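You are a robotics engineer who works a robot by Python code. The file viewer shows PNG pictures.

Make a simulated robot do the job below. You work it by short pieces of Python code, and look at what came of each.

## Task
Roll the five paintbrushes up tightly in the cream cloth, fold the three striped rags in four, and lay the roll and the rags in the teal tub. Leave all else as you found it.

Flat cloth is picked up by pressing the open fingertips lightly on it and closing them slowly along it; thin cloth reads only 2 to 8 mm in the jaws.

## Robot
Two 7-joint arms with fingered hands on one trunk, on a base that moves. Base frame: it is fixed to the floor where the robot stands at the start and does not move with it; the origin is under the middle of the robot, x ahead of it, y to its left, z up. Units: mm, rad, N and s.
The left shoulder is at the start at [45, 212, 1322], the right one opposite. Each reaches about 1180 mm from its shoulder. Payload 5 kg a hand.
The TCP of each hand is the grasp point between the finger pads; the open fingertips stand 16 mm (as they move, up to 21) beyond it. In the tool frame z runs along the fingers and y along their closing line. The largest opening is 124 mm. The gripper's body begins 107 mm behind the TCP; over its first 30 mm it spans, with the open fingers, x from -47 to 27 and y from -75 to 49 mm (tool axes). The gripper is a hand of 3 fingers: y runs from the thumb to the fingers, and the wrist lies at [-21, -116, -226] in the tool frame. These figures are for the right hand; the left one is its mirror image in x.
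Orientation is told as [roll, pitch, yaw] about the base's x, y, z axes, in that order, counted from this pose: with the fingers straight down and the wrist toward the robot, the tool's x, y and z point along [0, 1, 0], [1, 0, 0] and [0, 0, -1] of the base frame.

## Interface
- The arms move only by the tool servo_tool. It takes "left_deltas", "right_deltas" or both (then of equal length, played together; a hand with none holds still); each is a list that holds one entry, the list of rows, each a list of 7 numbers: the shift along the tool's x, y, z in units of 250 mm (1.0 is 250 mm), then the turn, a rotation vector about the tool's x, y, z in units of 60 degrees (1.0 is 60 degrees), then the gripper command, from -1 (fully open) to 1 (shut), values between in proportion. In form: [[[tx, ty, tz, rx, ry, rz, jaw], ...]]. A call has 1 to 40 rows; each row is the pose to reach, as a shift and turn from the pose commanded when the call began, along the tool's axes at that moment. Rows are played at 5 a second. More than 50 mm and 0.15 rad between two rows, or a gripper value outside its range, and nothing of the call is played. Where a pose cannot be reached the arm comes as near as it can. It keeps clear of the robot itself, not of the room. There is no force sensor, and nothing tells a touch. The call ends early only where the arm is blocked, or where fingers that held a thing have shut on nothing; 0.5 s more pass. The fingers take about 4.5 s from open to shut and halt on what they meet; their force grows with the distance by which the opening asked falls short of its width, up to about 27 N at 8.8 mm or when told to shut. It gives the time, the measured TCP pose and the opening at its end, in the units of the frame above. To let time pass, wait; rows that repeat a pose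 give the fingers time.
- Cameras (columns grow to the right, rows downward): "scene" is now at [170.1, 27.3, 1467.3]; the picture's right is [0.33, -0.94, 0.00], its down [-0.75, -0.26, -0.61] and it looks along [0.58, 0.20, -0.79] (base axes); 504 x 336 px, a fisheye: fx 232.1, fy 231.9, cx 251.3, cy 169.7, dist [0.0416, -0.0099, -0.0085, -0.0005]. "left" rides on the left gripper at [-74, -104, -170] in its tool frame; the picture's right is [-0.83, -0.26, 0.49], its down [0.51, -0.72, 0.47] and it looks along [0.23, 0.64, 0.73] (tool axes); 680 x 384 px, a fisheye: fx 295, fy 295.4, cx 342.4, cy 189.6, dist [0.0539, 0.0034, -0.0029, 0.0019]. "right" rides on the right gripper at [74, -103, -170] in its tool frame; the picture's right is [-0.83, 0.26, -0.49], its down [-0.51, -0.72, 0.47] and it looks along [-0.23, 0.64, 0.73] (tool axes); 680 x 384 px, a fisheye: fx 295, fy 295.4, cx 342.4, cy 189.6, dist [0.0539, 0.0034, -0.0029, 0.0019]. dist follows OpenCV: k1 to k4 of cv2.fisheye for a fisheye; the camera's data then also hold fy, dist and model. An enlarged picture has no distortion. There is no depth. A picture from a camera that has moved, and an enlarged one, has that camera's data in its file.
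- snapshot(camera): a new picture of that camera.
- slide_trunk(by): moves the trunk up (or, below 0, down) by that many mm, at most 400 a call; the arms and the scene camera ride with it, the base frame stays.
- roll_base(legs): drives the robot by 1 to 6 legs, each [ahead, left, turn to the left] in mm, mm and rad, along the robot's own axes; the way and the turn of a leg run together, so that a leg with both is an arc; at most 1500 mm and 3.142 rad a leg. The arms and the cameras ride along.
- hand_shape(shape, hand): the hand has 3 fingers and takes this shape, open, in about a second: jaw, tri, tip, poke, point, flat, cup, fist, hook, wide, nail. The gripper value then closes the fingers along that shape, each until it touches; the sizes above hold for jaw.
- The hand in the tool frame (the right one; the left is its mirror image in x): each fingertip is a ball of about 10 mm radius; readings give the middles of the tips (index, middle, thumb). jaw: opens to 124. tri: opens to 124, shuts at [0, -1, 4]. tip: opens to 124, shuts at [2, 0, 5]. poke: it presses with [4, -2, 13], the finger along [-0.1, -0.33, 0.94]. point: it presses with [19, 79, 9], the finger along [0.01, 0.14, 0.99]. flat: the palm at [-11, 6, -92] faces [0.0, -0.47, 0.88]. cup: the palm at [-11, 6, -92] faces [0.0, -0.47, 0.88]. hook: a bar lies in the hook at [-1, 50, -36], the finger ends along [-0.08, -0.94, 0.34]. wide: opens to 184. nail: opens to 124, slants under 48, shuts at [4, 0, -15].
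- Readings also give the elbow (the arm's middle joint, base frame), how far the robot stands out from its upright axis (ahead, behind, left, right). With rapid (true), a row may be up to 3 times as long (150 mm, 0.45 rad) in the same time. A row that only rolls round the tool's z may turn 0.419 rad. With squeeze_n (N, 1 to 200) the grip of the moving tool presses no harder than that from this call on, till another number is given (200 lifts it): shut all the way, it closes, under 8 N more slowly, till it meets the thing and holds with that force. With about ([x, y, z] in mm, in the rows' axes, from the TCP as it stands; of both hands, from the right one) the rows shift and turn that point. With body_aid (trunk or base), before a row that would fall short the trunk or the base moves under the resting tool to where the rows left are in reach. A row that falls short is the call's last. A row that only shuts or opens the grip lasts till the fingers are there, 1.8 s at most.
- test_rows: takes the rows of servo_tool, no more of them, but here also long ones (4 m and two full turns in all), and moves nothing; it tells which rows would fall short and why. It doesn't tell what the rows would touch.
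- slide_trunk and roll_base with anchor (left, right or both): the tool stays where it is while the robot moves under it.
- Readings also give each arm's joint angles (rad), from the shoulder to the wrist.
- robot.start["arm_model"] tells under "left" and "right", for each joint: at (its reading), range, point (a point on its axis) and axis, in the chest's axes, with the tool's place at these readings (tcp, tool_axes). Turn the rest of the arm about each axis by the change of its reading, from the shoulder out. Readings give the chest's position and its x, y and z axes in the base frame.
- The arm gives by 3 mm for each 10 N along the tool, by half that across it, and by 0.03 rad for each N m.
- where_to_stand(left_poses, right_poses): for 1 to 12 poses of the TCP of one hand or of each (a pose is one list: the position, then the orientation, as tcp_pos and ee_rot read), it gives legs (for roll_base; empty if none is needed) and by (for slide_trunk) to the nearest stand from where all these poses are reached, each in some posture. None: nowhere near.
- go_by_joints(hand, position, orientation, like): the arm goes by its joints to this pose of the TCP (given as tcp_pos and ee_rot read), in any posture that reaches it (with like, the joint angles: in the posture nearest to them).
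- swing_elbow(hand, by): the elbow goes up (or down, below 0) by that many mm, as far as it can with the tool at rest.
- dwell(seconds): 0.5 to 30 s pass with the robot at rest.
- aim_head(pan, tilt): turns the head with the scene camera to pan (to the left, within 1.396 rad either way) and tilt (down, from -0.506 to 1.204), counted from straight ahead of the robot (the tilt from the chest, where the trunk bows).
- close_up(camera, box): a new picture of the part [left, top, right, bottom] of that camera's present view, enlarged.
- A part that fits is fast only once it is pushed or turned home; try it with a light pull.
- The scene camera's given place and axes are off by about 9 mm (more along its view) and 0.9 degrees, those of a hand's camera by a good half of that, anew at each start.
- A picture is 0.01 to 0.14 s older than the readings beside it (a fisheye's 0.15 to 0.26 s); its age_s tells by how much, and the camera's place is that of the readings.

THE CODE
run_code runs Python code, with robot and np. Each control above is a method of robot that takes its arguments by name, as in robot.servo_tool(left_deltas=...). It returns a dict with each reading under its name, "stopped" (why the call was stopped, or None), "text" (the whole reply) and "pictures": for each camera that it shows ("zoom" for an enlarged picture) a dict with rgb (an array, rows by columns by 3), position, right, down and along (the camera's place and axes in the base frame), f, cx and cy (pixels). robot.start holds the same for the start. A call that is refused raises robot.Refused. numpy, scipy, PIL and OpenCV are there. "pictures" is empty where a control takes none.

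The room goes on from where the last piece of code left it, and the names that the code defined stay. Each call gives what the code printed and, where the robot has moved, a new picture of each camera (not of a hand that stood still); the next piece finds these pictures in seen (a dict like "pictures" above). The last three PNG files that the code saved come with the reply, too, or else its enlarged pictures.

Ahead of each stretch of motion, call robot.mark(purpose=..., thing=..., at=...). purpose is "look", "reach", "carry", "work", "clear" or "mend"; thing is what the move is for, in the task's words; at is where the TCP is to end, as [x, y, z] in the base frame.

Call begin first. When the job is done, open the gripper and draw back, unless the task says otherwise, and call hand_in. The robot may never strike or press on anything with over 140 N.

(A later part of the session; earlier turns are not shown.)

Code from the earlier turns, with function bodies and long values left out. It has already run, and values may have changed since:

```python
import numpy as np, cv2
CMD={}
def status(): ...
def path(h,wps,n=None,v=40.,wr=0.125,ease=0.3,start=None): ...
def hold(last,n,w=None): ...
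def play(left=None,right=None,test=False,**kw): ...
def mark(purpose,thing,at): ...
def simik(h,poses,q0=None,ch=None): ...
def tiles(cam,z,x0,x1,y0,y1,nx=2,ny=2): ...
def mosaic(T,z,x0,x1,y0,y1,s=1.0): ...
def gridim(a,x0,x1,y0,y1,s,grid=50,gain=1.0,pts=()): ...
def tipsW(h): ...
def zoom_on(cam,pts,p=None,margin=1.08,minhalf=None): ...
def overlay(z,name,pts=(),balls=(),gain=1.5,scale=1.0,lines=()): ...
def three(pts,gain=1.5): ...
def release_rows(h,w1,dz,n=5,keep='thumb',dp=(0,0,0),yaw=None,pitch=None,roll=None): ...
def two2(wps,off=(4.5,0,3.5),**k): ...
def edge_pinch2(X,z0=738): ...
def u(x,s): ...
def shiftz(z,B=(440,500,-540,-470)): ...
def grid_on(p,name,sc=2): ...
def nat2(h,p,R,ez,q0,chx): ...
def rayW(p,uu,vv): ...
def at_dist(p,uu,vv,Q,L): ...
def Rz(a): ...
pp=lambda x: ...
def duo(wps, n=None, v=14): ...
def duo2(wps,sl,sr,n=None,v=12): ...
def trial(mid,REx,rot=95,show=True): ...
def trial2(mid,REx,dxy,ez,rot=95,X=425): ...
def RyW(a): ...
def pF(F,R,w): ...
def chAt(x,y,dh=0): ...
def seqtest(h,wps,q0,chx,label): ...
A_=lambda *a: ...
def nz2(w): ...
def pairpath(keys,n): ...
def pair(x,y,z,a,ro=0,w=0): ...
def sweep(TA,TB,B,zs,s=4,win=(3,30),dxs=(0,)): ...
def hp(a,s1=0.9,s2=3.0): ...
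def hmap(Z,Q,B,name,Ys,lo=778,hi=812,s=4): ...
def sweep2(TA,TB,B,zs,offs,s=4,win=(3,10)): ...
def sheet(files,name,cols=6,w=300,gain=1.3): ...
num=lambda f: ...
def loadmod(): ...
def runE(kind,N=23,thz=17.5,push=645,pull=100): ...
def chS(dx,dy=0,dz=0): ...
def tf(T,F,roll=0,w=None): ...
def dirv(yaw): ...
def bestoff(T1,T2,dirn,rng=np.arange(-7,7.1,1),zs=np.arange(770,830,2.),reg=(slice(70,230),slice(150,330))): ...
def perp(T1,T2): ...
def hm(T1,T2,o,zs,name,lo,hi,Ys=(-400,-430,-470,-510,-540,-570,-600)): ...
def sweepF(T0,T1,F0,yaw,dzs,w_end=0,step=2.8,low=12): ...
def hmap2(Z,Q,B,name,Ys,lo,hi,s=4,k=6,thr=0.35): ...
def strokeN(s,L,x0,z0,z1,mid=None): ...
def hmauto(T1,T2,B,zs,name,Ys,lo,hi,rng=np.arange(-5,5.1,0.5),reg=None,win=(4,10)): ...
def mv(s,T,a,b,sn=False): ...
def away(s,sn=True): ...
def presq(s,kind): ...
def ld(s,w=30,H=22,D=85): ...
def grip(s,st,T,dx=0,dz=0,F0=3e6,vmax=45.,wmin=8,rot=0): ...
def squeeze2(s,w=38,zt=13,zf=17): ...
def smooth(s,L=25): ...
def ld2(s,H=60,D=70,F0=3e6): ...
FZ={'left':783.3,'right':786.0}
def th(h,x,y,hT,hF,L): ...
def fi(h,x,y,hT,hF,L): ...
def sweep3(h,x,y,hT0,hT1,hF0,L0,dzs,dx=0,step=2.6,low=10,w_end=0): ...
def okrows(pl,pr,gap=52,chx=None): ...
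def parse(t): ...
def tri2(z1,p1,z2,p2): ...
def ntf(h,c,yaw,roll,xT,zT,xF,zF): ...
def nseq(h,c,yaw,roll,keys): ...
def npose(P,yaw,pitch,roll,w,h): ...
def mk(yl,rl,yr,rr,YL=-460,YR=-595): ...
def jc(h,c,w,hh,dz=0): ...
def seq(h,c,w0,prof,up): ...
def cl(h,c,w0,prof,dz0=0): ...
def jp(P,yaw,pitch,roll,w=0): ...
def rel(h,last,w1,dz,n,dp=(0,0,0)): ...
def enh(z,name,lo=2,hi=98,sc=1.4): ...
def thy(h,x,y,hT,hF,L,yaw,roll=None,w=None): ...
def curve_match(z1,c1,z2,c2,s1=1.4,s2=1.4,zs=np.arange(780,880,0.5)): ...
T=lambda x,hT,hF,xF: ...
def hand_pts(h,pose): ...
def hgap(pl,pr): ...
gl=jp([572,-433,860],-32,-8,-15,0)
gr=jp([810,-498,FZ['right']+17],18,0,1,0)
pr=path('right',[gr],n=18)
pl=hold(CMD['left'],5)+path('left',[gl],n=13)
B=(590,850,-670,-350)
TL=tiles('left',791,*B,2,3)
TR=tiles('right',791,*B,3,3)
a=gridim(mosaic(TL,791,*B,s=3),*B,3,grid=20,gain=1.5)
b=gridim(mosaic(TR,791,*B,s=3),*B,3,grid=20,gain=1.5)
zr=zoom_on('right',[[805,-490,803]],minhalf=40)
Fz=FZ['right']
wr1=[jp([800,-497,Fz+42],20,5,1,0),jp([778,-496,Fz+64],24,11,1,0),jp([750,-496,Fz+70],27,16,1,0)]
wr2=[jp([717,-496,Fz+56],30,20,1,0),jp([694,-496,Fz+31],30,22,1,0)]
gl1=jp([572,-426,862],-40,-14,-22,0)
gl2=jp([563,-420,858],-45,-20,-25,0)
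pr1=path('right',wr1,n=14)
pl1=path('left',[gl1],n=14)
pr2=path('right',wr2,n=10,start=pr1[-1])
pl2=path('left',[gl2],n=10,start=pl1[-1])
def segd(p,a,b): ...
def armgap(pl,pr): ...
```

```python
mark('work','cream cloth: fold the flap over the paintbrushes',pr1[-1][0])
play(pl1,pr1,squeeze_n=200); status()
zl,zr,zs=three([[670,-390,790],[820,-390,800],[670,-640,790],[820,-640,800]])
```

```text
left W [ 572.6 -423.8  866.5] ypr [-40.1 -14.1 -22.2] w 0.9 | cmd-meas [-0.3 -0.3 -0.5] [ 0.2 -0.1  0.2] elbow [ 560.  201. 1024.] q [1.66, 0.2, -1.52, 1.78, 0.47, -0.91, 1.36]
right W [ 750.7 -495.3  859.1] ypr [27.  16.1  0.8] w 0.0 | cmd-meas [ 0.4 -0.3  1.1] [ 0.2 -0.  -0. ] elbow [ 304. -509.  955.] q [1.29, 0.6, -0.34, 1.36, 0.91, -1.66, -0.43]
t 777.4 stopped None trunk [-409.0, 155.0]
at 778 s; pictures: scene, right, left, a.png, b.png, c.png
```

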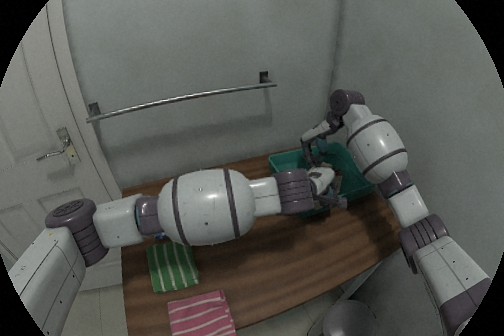

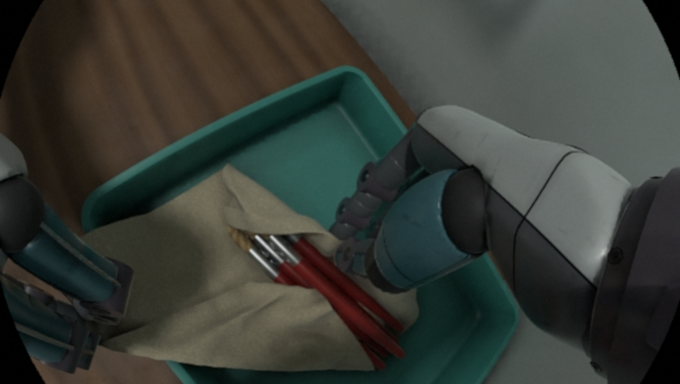

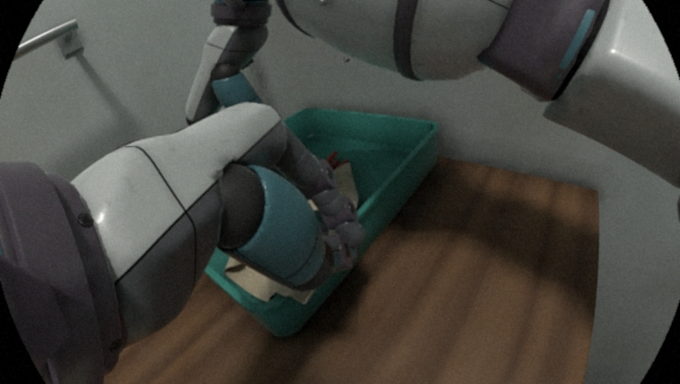

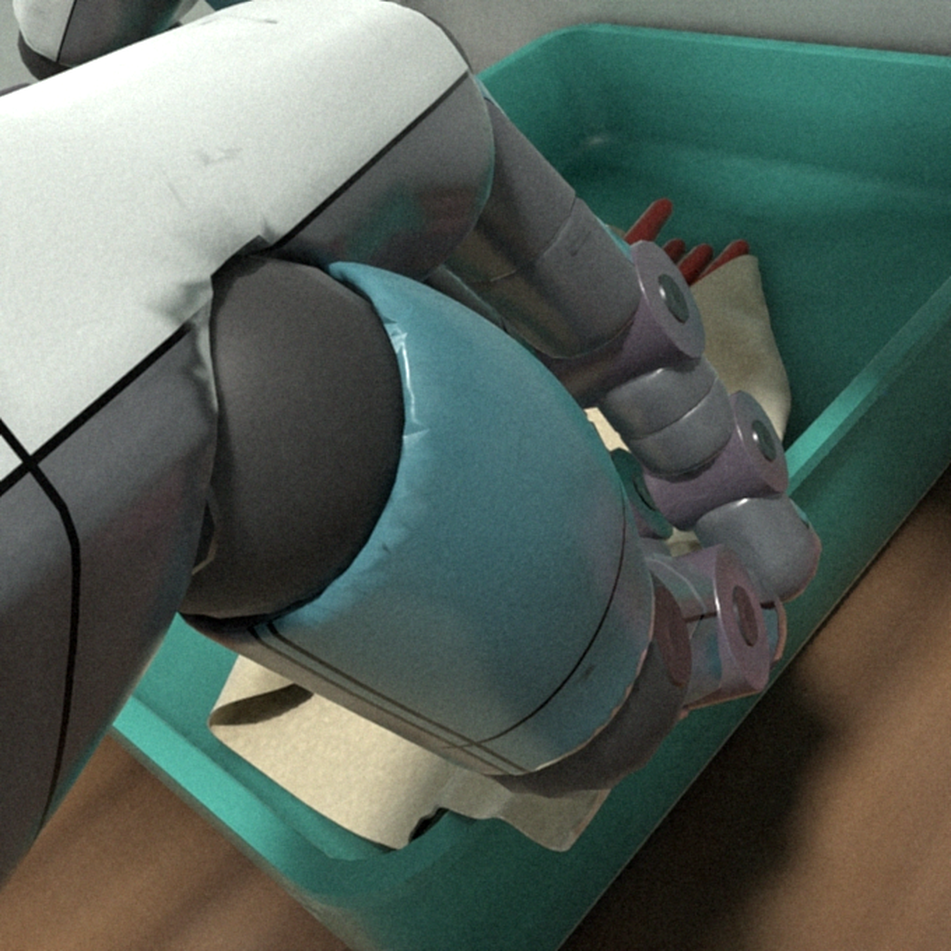

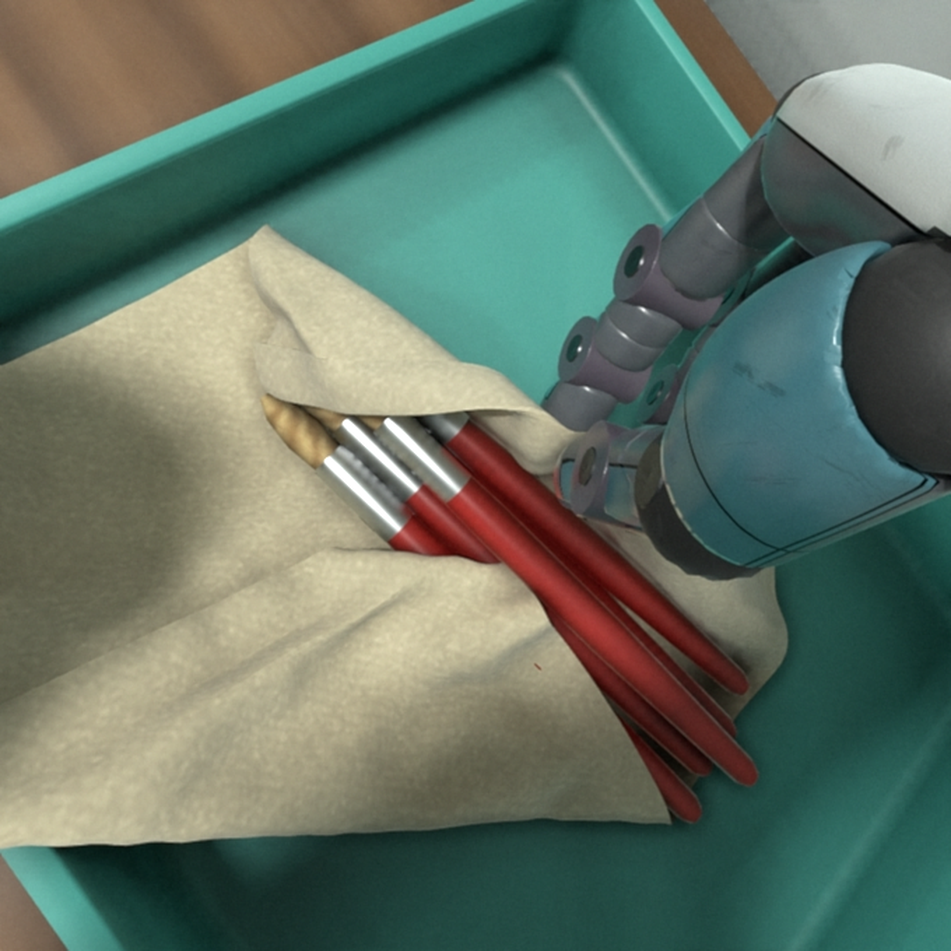

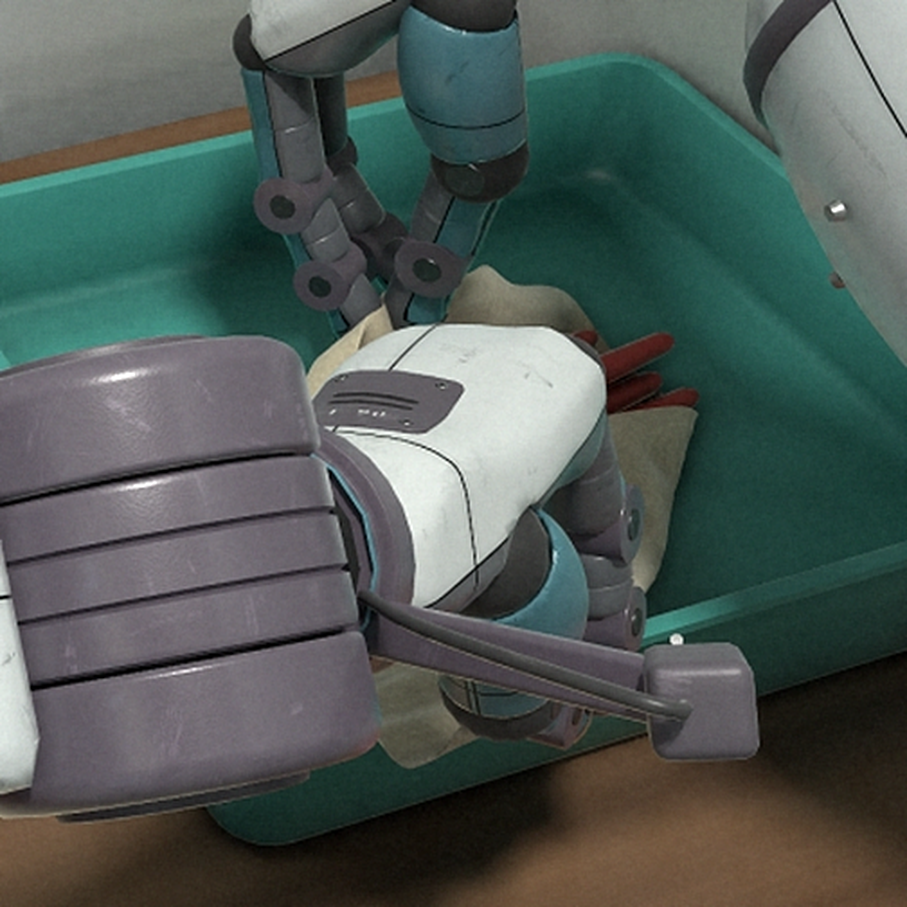

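```python
B=(600,840,-670,-350)
TR=tiles('right',793,*B,3,3)
gridim(mosaic(TR,793,*B,s=3),*B,3,grid=20,gain=1.6).save('a.png')
zr=zoom_on('right',[[750,-560,803]],minhalf=75); overlay(zr,'b.png',gain=2.2,scale=1.4)
zs=zoom_on('scene',[[755,-555,815]],minhalf=20); overlay(zs,'c.png',gain=1.8,scale=1.8)
```

```text
at 779 s; pictures: a.png, b.png, c.png
```

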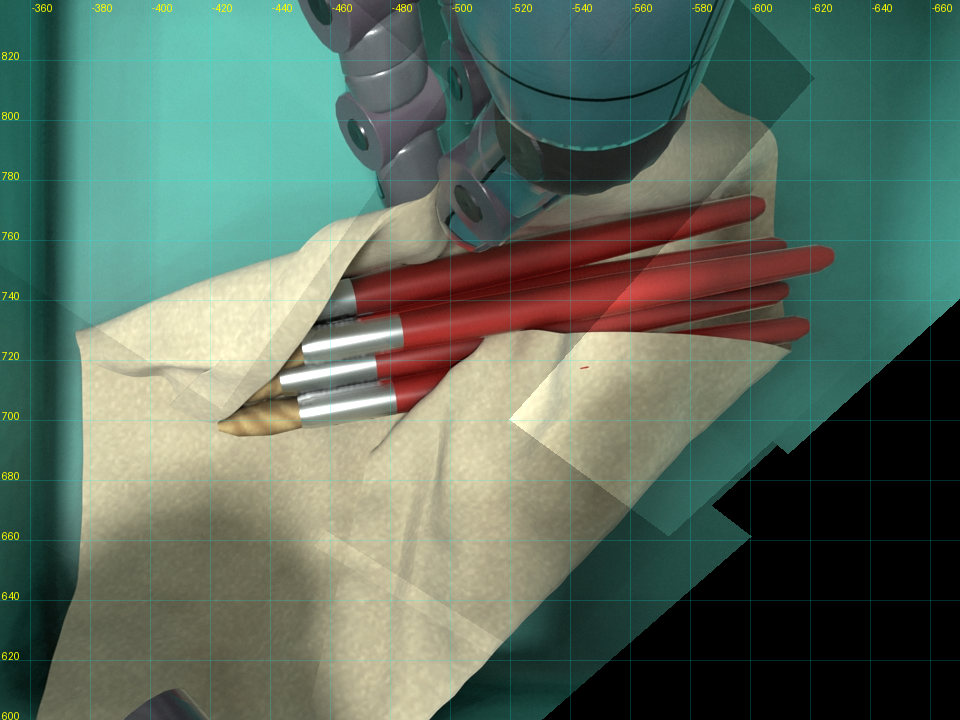

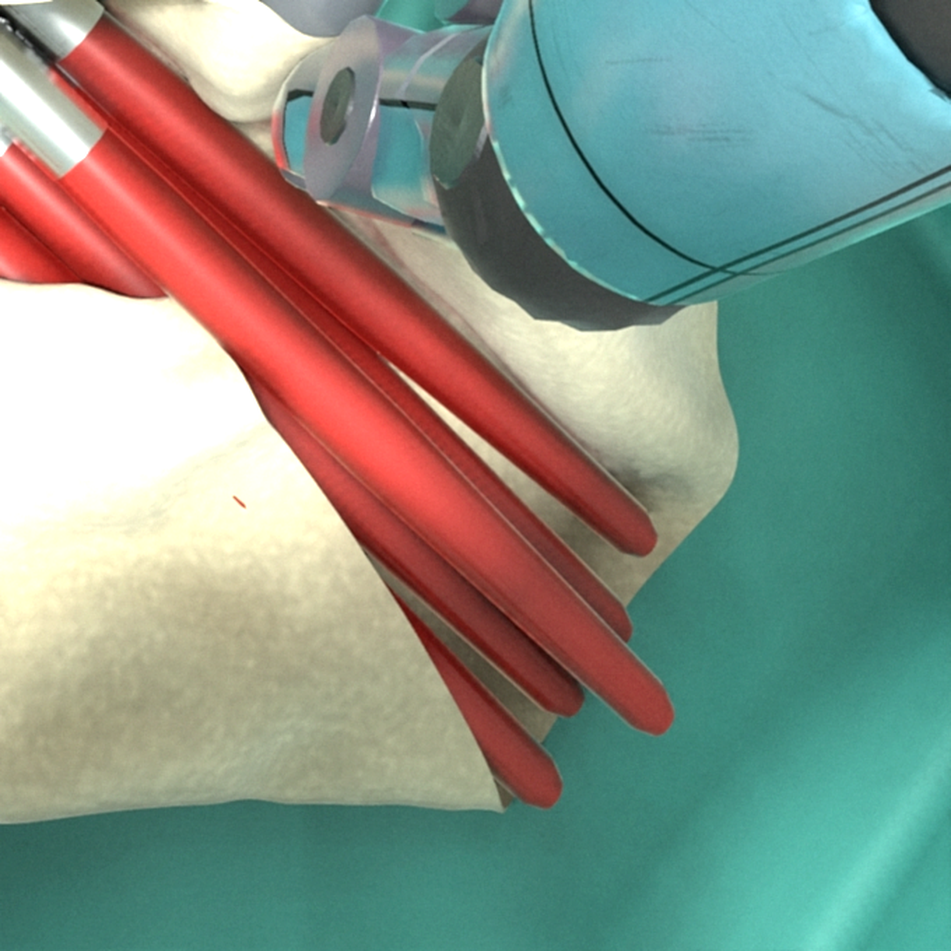

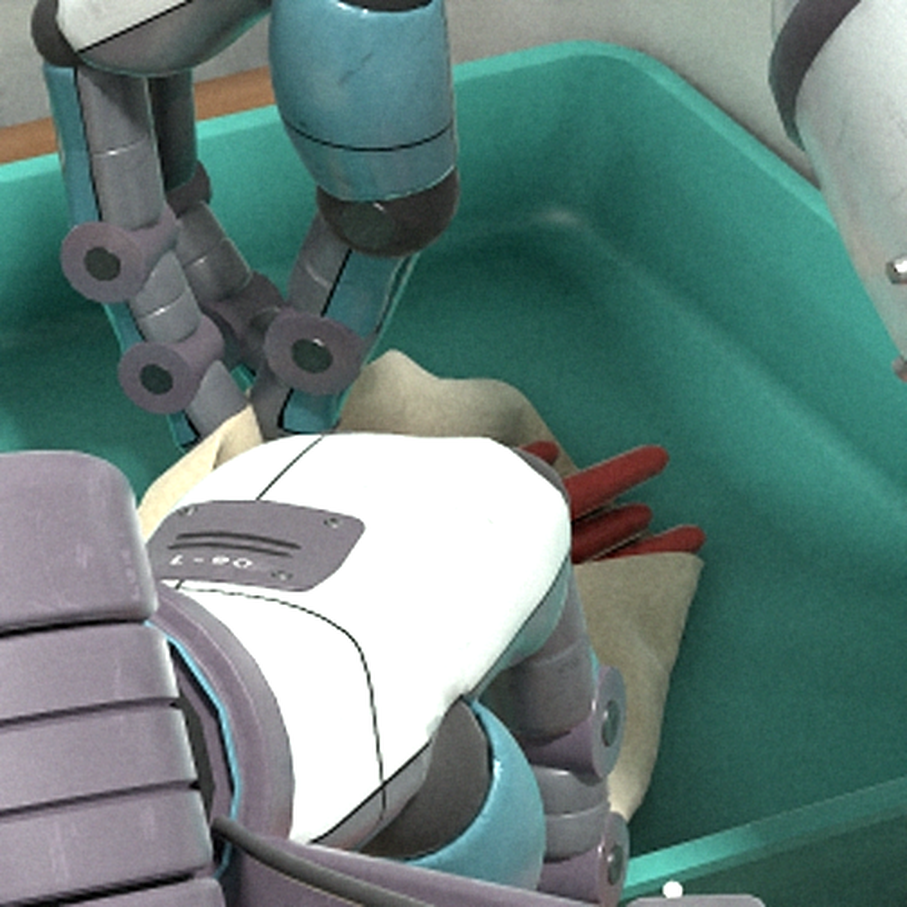

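```python
wr2=[jp([717,-497,Fz+57],28,20,1,0),jp([693,-499,Fz+33],27,22,1,0)]
pr2=path('right',wr2,n=11); pl2=path('left',[gl2],n=11)
print(hgap(pl2,pr2),armgap(pl2,pr2))
if okrows(pl2,pr2): play(pl2,pr2,squeeze_n=200)
status()
zl,zr,zs=three([[670,-390,790],[800,-390,800],[670,-640,790],[800,-640,800]])
B=(600,840,-670,-350)
TR=tiles('right',797,*B,3,3)
gridim(mosaic(TR,797,*B,s=3),*B,3,grid=20,gain=1.6).save('a.png')
```

```text
83 132
left err 0.0 margin [1.3, 0.6, 1.04, 0.7, 2.4, 1.1, 1.64] elbowY 201.0 wristY -240.0 max dw 0.0
right err 0.0 margin [1.68, 1.01, 2.22, 1.06, 1.95, 0.29, 2.57] elbowY -522.0 wristY -540.0 max dw 0.0
camgap 236
left W [ 563.8 -416.6  861.9] ypr [-45.3 -20.  -25.2] w 0.9 | cmd-meas [-0.5 -1.1 -0.2] [ 0.1 -0.1  0.4] elbow [ 552.  231. 1008.] q [1.62, 0.26, -1.53, 1.81, 0.4, -0.72, 1.32]
right W [ 694.8 -497.9  824.4] ypr [27.2 22.   0.8] w 0.0 | cmd-meas [-0.3 -0.4 -1.3] [ 0.2  0.1 -0.3] elbow [ 265. -523.  937.] q [1.2, 0.65, -0.34, 1.46, 0.91, -1.71, -0.39]
t 781.2 stopped None trunk [-409.0, 155.0]
at 782 s; pictures: scene, right, left, b.png, c.png, a.png
```

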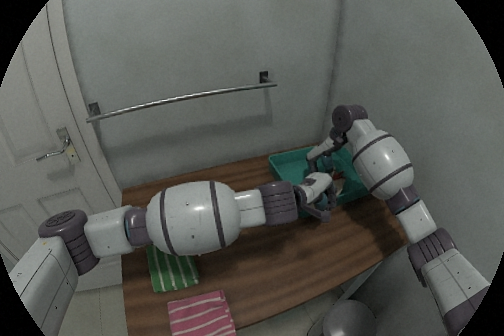

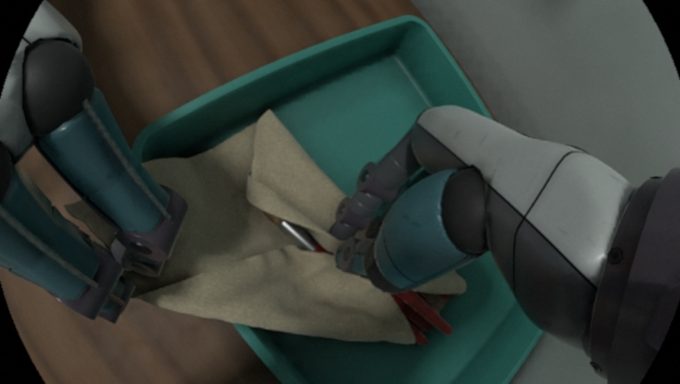

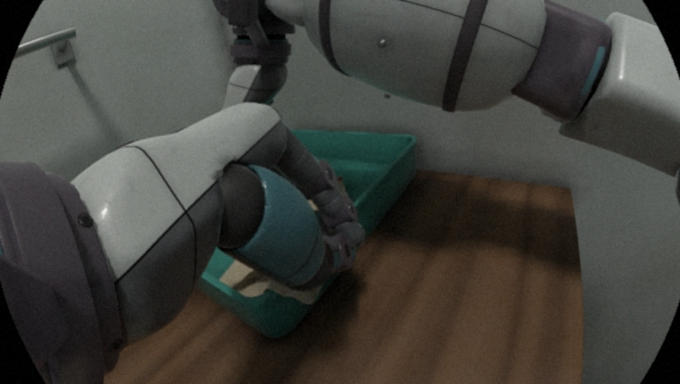

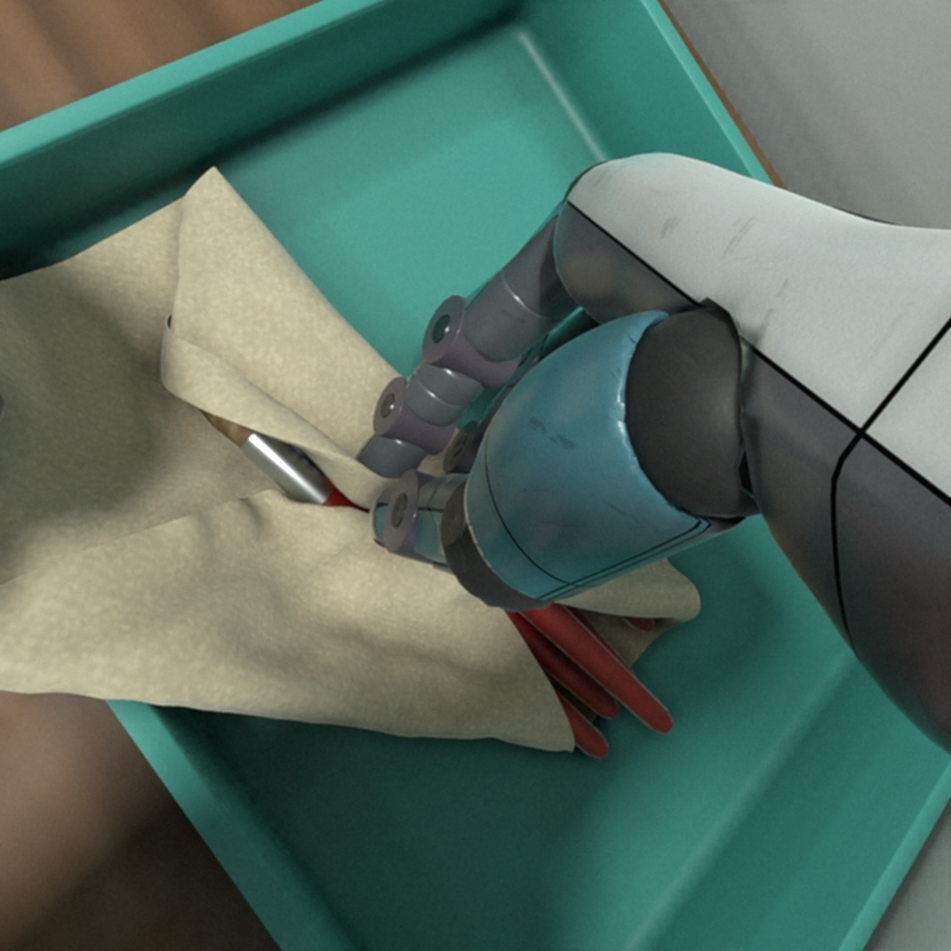

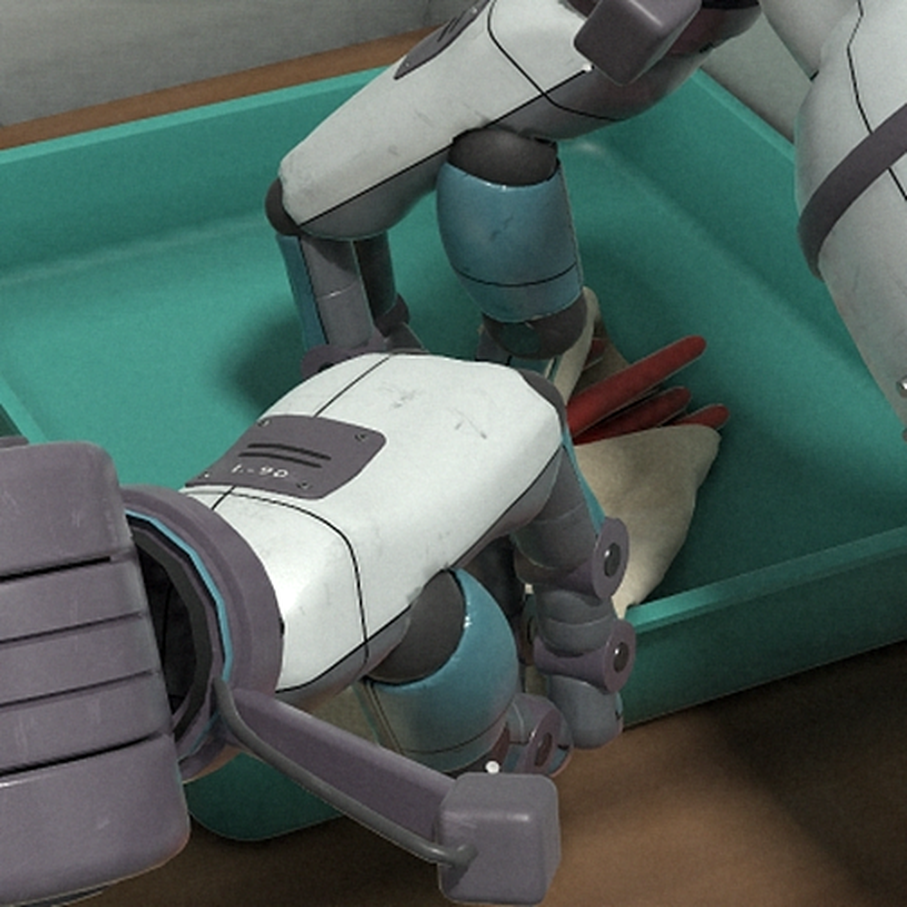

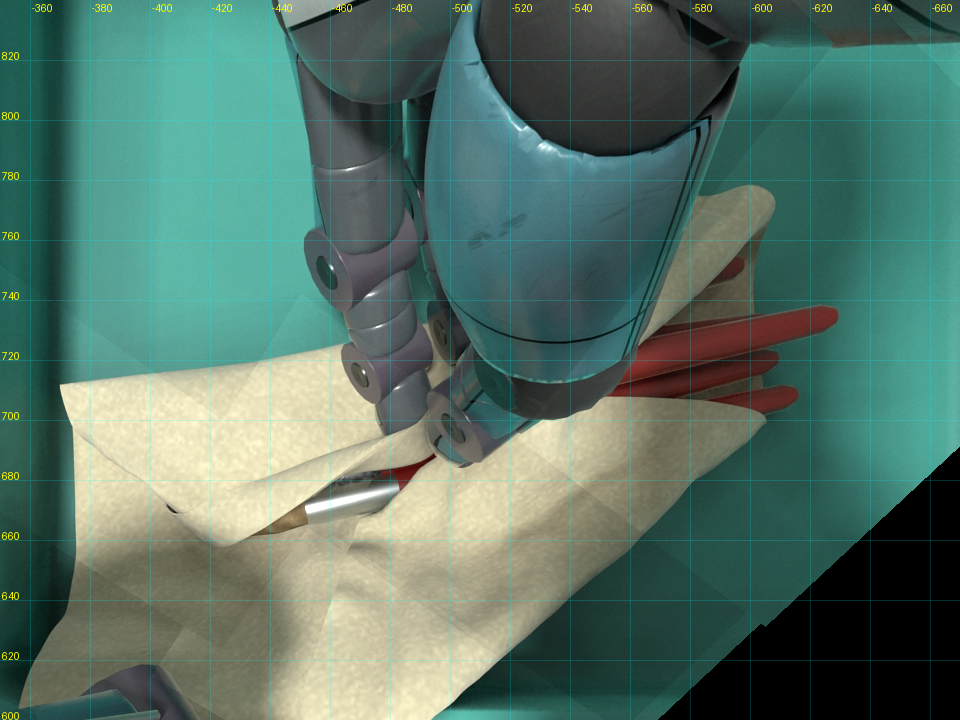

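```python
pr=release_rows('right',14,2,n=3,keep='fingers')
a1=jp([700,-497,Fz+55],24,18,1,32); a2=jp([706,-492,Fz+60],20,14,1,62)
pr+=path('right',[a1,a2],n=10,start=pr[-1])
pl=hold(CMD['left'],len(pr)); print(hgap(pl,pr),armgap(pl,pr))
mark('clear','cream cloth flap',a2[0])
if okrows(pl,pr): play(None,pr,squeeze_n=200)
status()
zl,zr,zs=three([[650,-390,790],[790,-390,800],[650,-640,790],[790,-640,800]])
B=(600,840,-670,-350)
TR=tiles('right',797,*B,3,3)
gridim(mosaic(TR,797,*B,s=3),*B,3,grid=20,gain=1.6).save('a.png')
```

```text
79 134
left err 0.0 margin [1.35, 0.65, 1.04, 0.7, 2.47, 1.27, 1.67] elbowY 230.0 wristY -212.0 max dw 0.0
right err 0.1 margin [1.77, 1.06, 2.23, 0.98, 1.95, 0.29, 2.61] elbowY -526.0 wristY -536.0 max dw 6.7
camgap 231
left W [ 564.1 -416.9  861.9] ypr [-45.3 -20.  -25.2] w 0.9 | cmd-meas [-0.7 -0.8 -0.2] [ 0.1 -0.1  0.4] elbow [ 552.  231. 1008.] q [1.62, 0.26, -1.53, 1.81, 0.4, -0.72, 1.32]
right W [ 707.1 -491.7  849.4] ypr [20.  14.2  0.9] w 53.1 | cmd-meas [-0.1  0.   0.9] [ 0.1 -0.2 -0. ] elbow [ 253. -522.  927.] q [1.15, 0.65, -0.26, 1.54, 0.9, -1.64, -0.28]
t 784.9 stopped None trunk [-409.0, 155.0]
at 785 s; pictures: scene, right, b.png, c.png, a.png
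```

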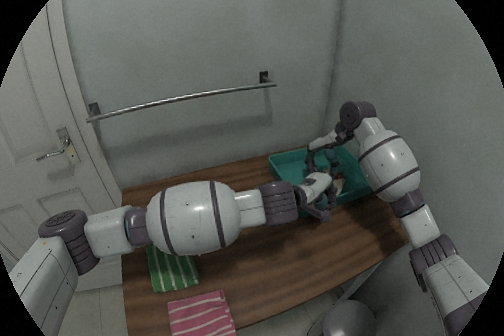

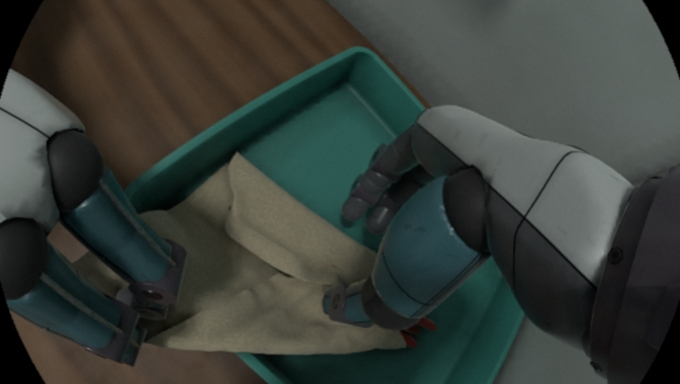

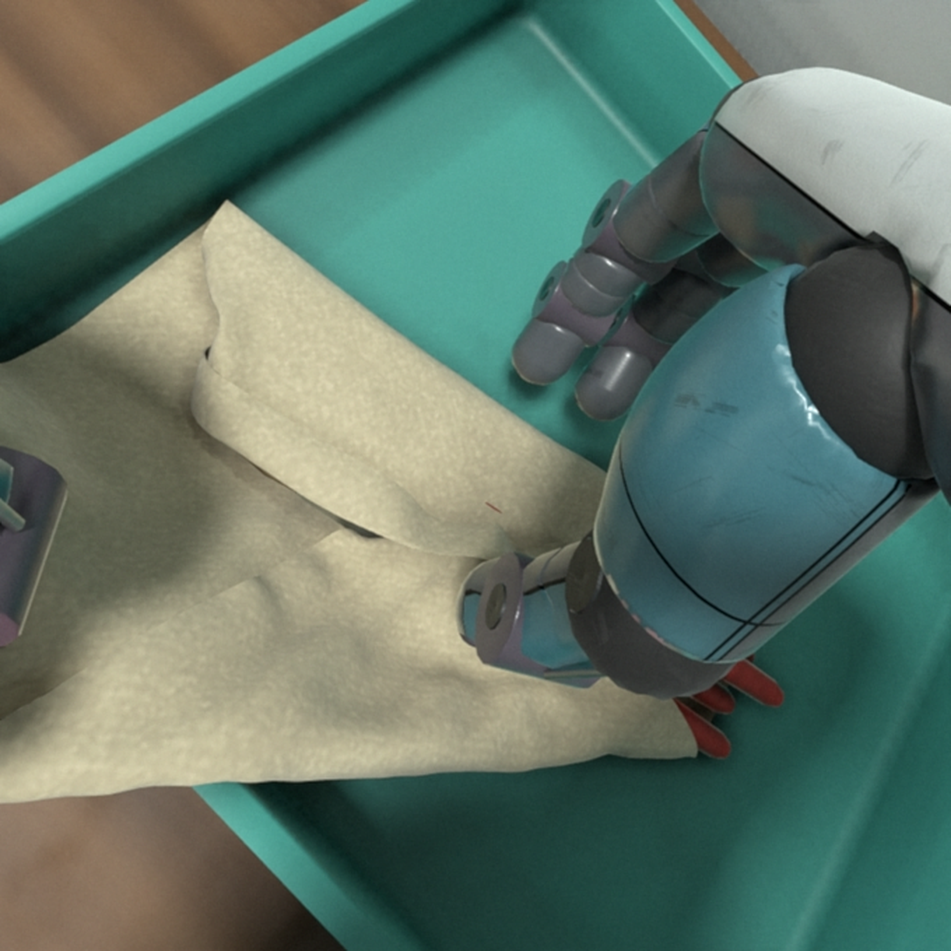

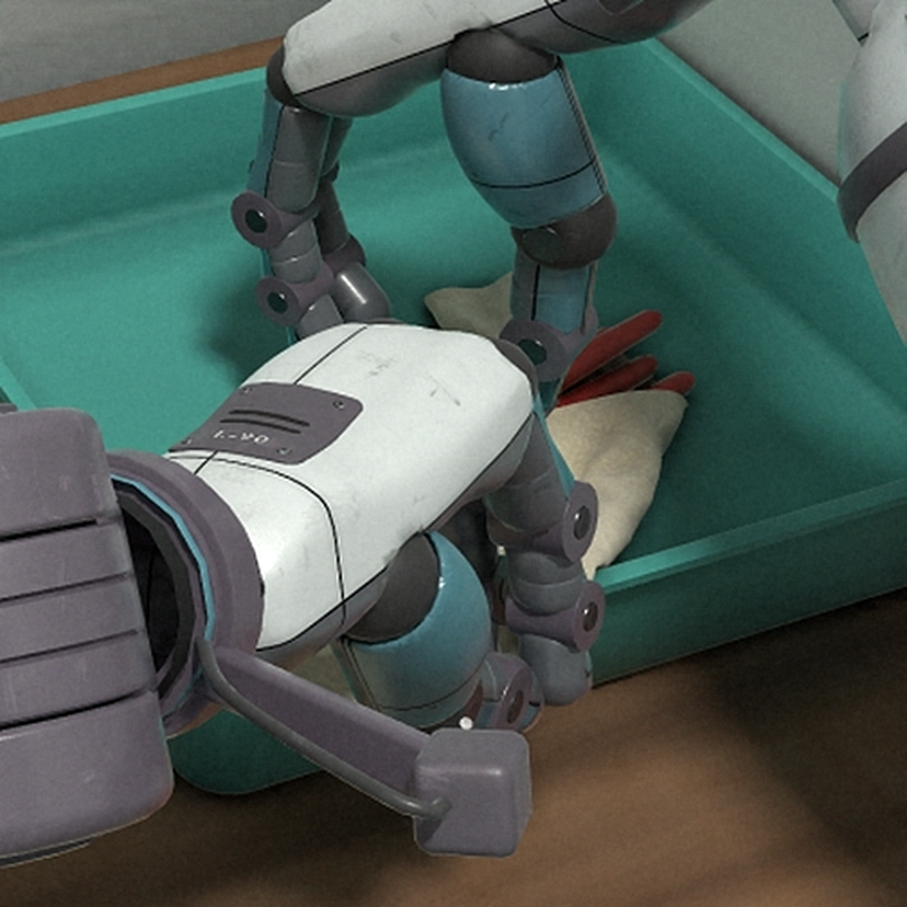

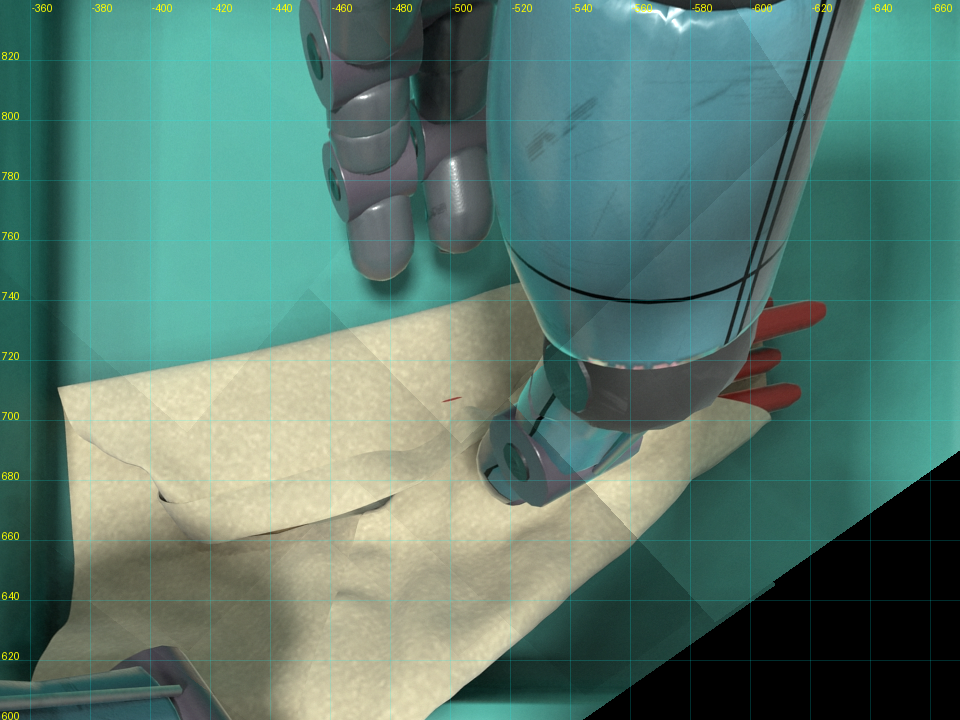

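```python
def gripR(c,yaw,w,hT,hF,roll=0):
    L=w+20; d=dirv(yaw); return thy('right',c[0]-d[0]*L/2,c[1]-d[1]*L/2,hT,hF,L,yaw,roll,w)
for c,yw,rl in [((704,-500),16,0),((704,-505),18,6),((706,-512),18,8)]:
  for gl in [CMD['left'],jp([556,-406,856],-50,-22,-28,0)]:
    g0=gripR(c,yw,70,19,12.5,rl); g1=gripR(c,yw,40,16,12.5,rl)
    pr=path('right',[g0,g1],n=16); pl=path('left',[gl],n=6); print(c,yw,rl,'hgap',hgap(pl,pr),armgap(pl,pr),okrows(pl,pr))
```

```text
left err 0.0 margin [1.35, 0.65, 1.04, 0.7, 2.47, 1.27, 1.67] elbowY 230.0 wristY -212.0 max dw 0.0
right err 0.1 margin [1.82, 1.06, 2.31, 0.9, 1.96, 0.37, 2.72] elbowY -523.0 wristY -549.0 max dw 18.5
camgap 210
(704, -500) 16 0 hgap 40 135 True
left err 0.1 margin [1.33, 0.66, 1.01, 0.7, 2.41, 1.29, 1.68] elbowY 233.0 wristY -210.0 max dw 0.0
right err 0.1 margin [1.82, 1.06, 2.31, 0.9, 1.96, 0.37, 2.72] elbowY -523.0 wristY -549.0 max dw 18.5
camgap 230
(704, -500) 16 0 hgap 56 146 True
left err 0.0 margin [1.35, 0.65, 1.04, 0.7, 2.47, 1.27, 1.67] elbowY 230.0 wristY -212.0 max dw 0.0
right err 0.1 margin [1.82, 1.05, 2.31, 0.98, 1.87, 0.37, 2.67] elbowY -523.0 wristY -580.0 max dw 19.7
camgap 230
(704, -505) 18 6 hgap 65 147 True
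left err 0.1 margin [1.33, 0.66, 1.01, 0.7, 2.41, 1.29, 1.68] elbowY 233.0 wristY -210.0 max dw 0.0
right err 0.1 margin [1.82, 1.05, 2.31, 0.98, 1.87, 0.37, 2.67] elbowY -523.0 wristY -580.0 max dw 19.7
camgap 232
(704, -505) 18 6 hgap 81 148 True
left err 0.0 margin [1.35, 0.65, 1.04, 0.7, 2.47, 1.27, 1.67] elbowY 230.0 wristY -212.0 max dw 0.0
right err 0.1 margin [1.82, 1.05, 2.31, 0.98, 1.85, 0.37, 2.65] elbowY -523.0 wristY -594.0 max dw 19.1
camgap 231
(706, -512) 18 8 hgap 78 147 True
left err 0.1 margin [1.33, 0.66, 1.01, 0.7, 2.41, 1.29, 1.68] elbowY 233.0 wristY -210.0 max dw 0.0
right err 0.1 margin [1.82, 1.05, 2.31, 0.98, 1.85, 0.37, 2.65] elbowY -523.0 wristY -594.0 max dw 19.1
camgap 233
(706, -512) 18 8 hgap 81 149 True
at 785 s; pictures: none, as the robot has not moved
```

```python
c=(709,-503); g0=gripR(c,18,70,18,13.5,6)
up=[g0[0]+[0,0,22],g0[1],70]
pr=path('right',[up],n=4,ease=0)+path('right',[g0],n=5,start=up,ease=0)
pr+=[gripR(c,18,w,18-(70-w)*0.05,13.5,6) for w in np.arange(66,33,-4.0)]; pr+=hold(pr[-1],2)
mark('reach','paintbrushes under the flap',g0[0])
print(hgap([CMD['left']],pr))
if okrows(hold(CMD['left'],len(pr)),pr): play(None,pr,squeeze_n=8)
status(); print(tipsW('right'))
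zl,zr,zs=three([[650,-390,790],[790,-390,800],[650,-640,790],[790,-640,800]])
```

```text
65
left err 0.0 margin [1.35, 0.65, 1.04, 0.7, 2.47, 1.27, 1.67] elbowY 230.0 wristY -212.0 max dw 0.0
right err 0.3 margin [1.85, 1.04, 2.34, 0.97, 1.87, 0.41, 2.67] elbowY -523.0 wristY -578.0 max dw 4.0
camgap 230
left W [ 563.3 -416.6  862.4] ypr [-45.4 -20.  -25.2] w 1.1 | cmd-meas [ 0.  -1.1 -0.7] [ 0.1 -0.1  0.5] elbow [ 552.  231. 1008.] q [1.62, 0.26, -1.53, 1.81, 0.4, -0.72, 1.32]
right W [ 708.8 -503.1  808.5] ypr [17.9  3.2  5.7] w 44.1 | cmd-meas [ 0.5 -0.3 -3.3] [ 0.4 -0.2  0.1] elbow [ 210. -515.  893.] q [1.01, 0.64, -0.12, 1.53, 0.98, -1.44, -0.33]
t 789.7 stopped None trunk [-409.0, 155.0]
[[ 734.6 -486.4  804.1]
 [ 744.9 -507.5  801.6]
 [ 681.8 -511.7  807.6]]
at 790 s; pictures: scene, right, a.png, b.png, c.png
```

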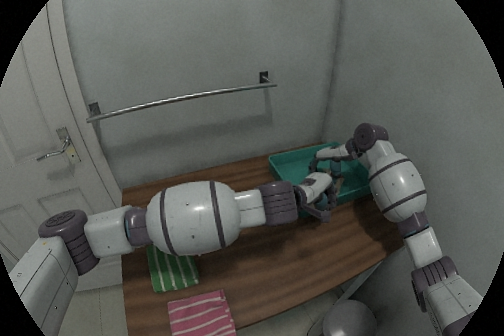

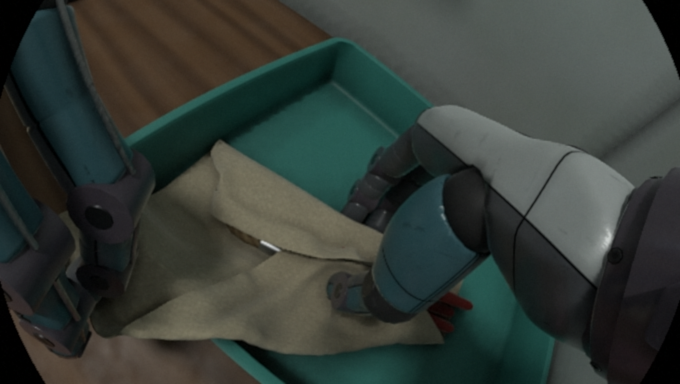

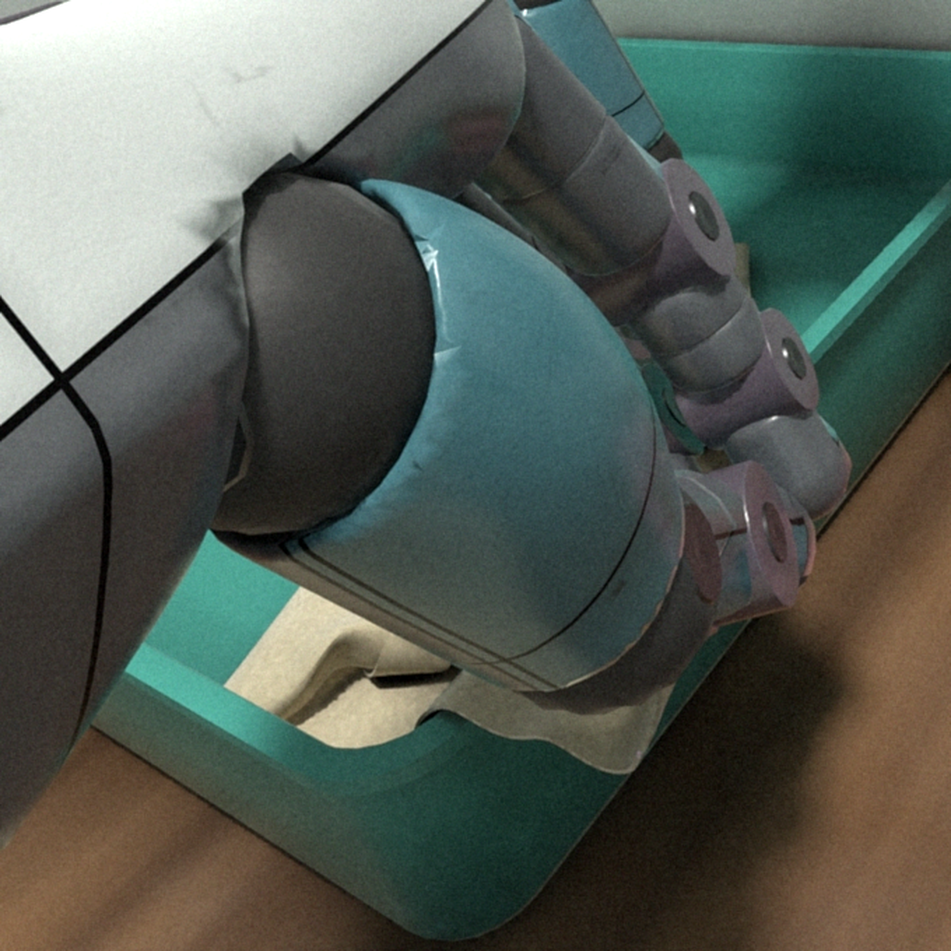

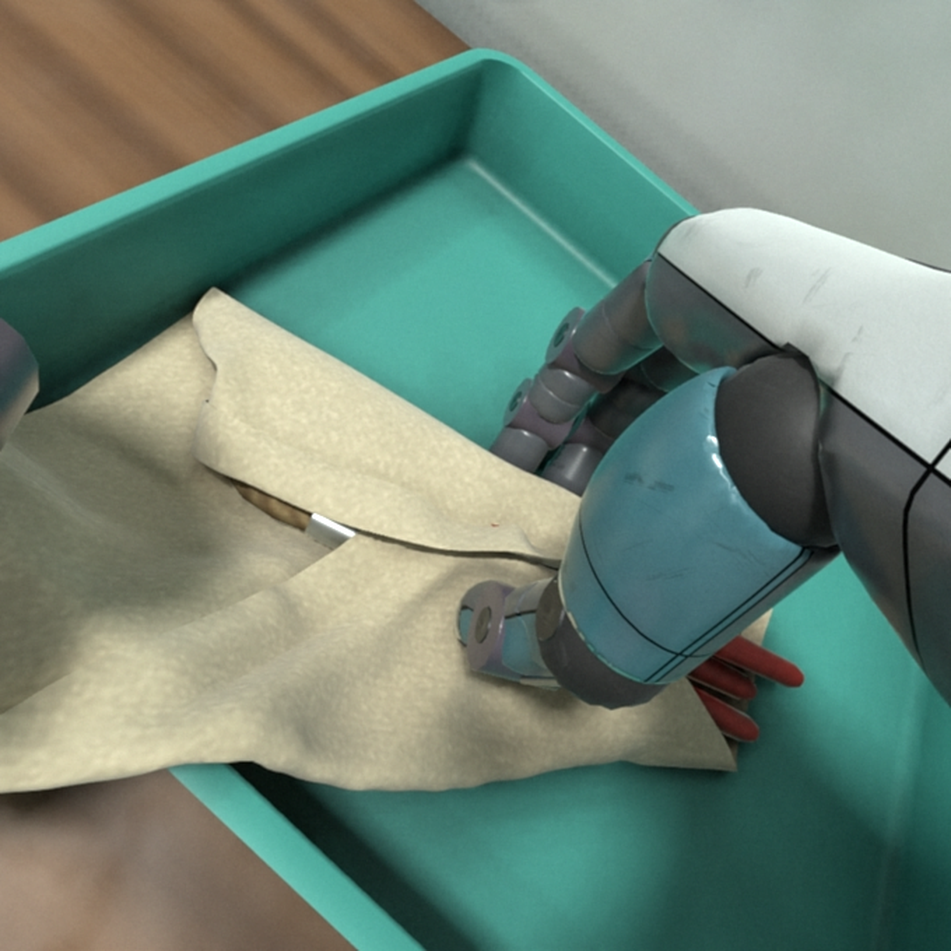

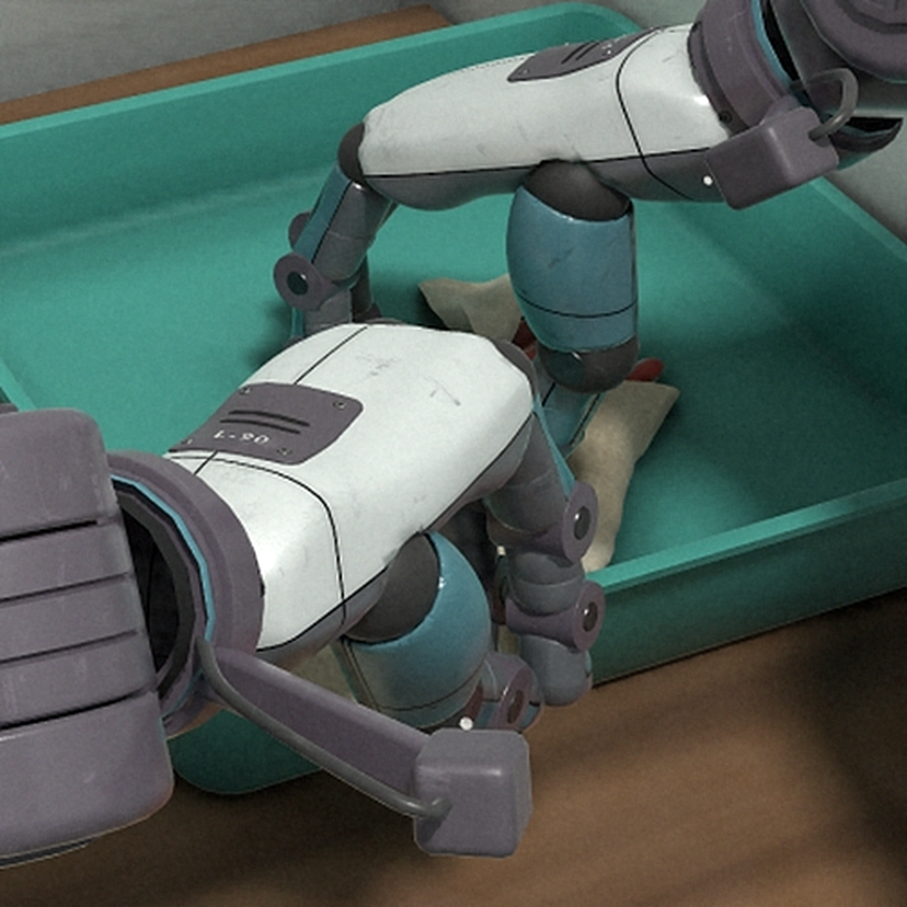

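```python
w=CMD['right'][2]
s0=gripR(c,18,44,21,17,6); s0[2]=w
s1=gripR((786,-510),1,44,20.5,17,3); s1[2]=w
pr=path('right',[s0],n=2,ease=0)+path('right',[s1],n=16,start=s0)
pl=hold(CMD['left'],4)+path('left',[jp([630,-430,857],-36,-12,-19,0)],n=14)
mark('carry','paintbrushes in the cream cloth',s1[0])
print(hgap(pl,pr),armgap(pl,pr))
if okrows(pl,pr): play(pl,pr)
status(); print(tipsW('right'))
zl,zr,zs=three([[650,-390,790],[820,-390,800],[650,-640,790],[820,-640,800]])
B=(600,850,-670,-350)
TR=tiles('right',797,*B,3,3)
gridim(mosaic(TR,797,*B,s=3),*B,3,grid=20,gain=1.6).save('b.png')
```

```text
47 118
left err 0.1 margin [1.26, 0.56, 1.04, 0.7, 2.34, 1.07, 1.66] elbowY 182.0 wristY -261.0 max dw 0.0
right err 0.1 margin [1.84, 0.96, 2.37, 0.99, 1.88, 0.55, 2.67] elbowY -515.0 wristY -578.0 max dw 0.0
camgap 207
left W [ 629.8 -427.6  861.5] ypr [-36.4 -12.2 -19.4] w 1.1 | cmd-meas [ 0.3 -0.8 -0.4] [ 0.5 -0.1  0.5] elbow [ 566.  184. 1044.] q [1.71, 0.16, -1.53, 1.66, 0.53, -0.92, 1.34]
right W [ 786.5 -510.   813.7] ypr [0.9 3.5 2.9] w 34.0 | cmd-meas [-0.3 -0.2 -4.6] [ 0.1 -0.4  0.1] elbow [ 269. -489.  904.] q [1.14, 0.56, -0.2, 1.41, 0.72, -1.38, -0.07]
t 793.8 stopped None trunk [-409.0, 155.0]
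[[ 813.3 -501.   808.2]
 [ 812.9 -524.5  807.5]
 [ 759.6 -510.4  811.5]]
at 795 s; pictures: scene, right, left, a.png, c.png, b.png
```

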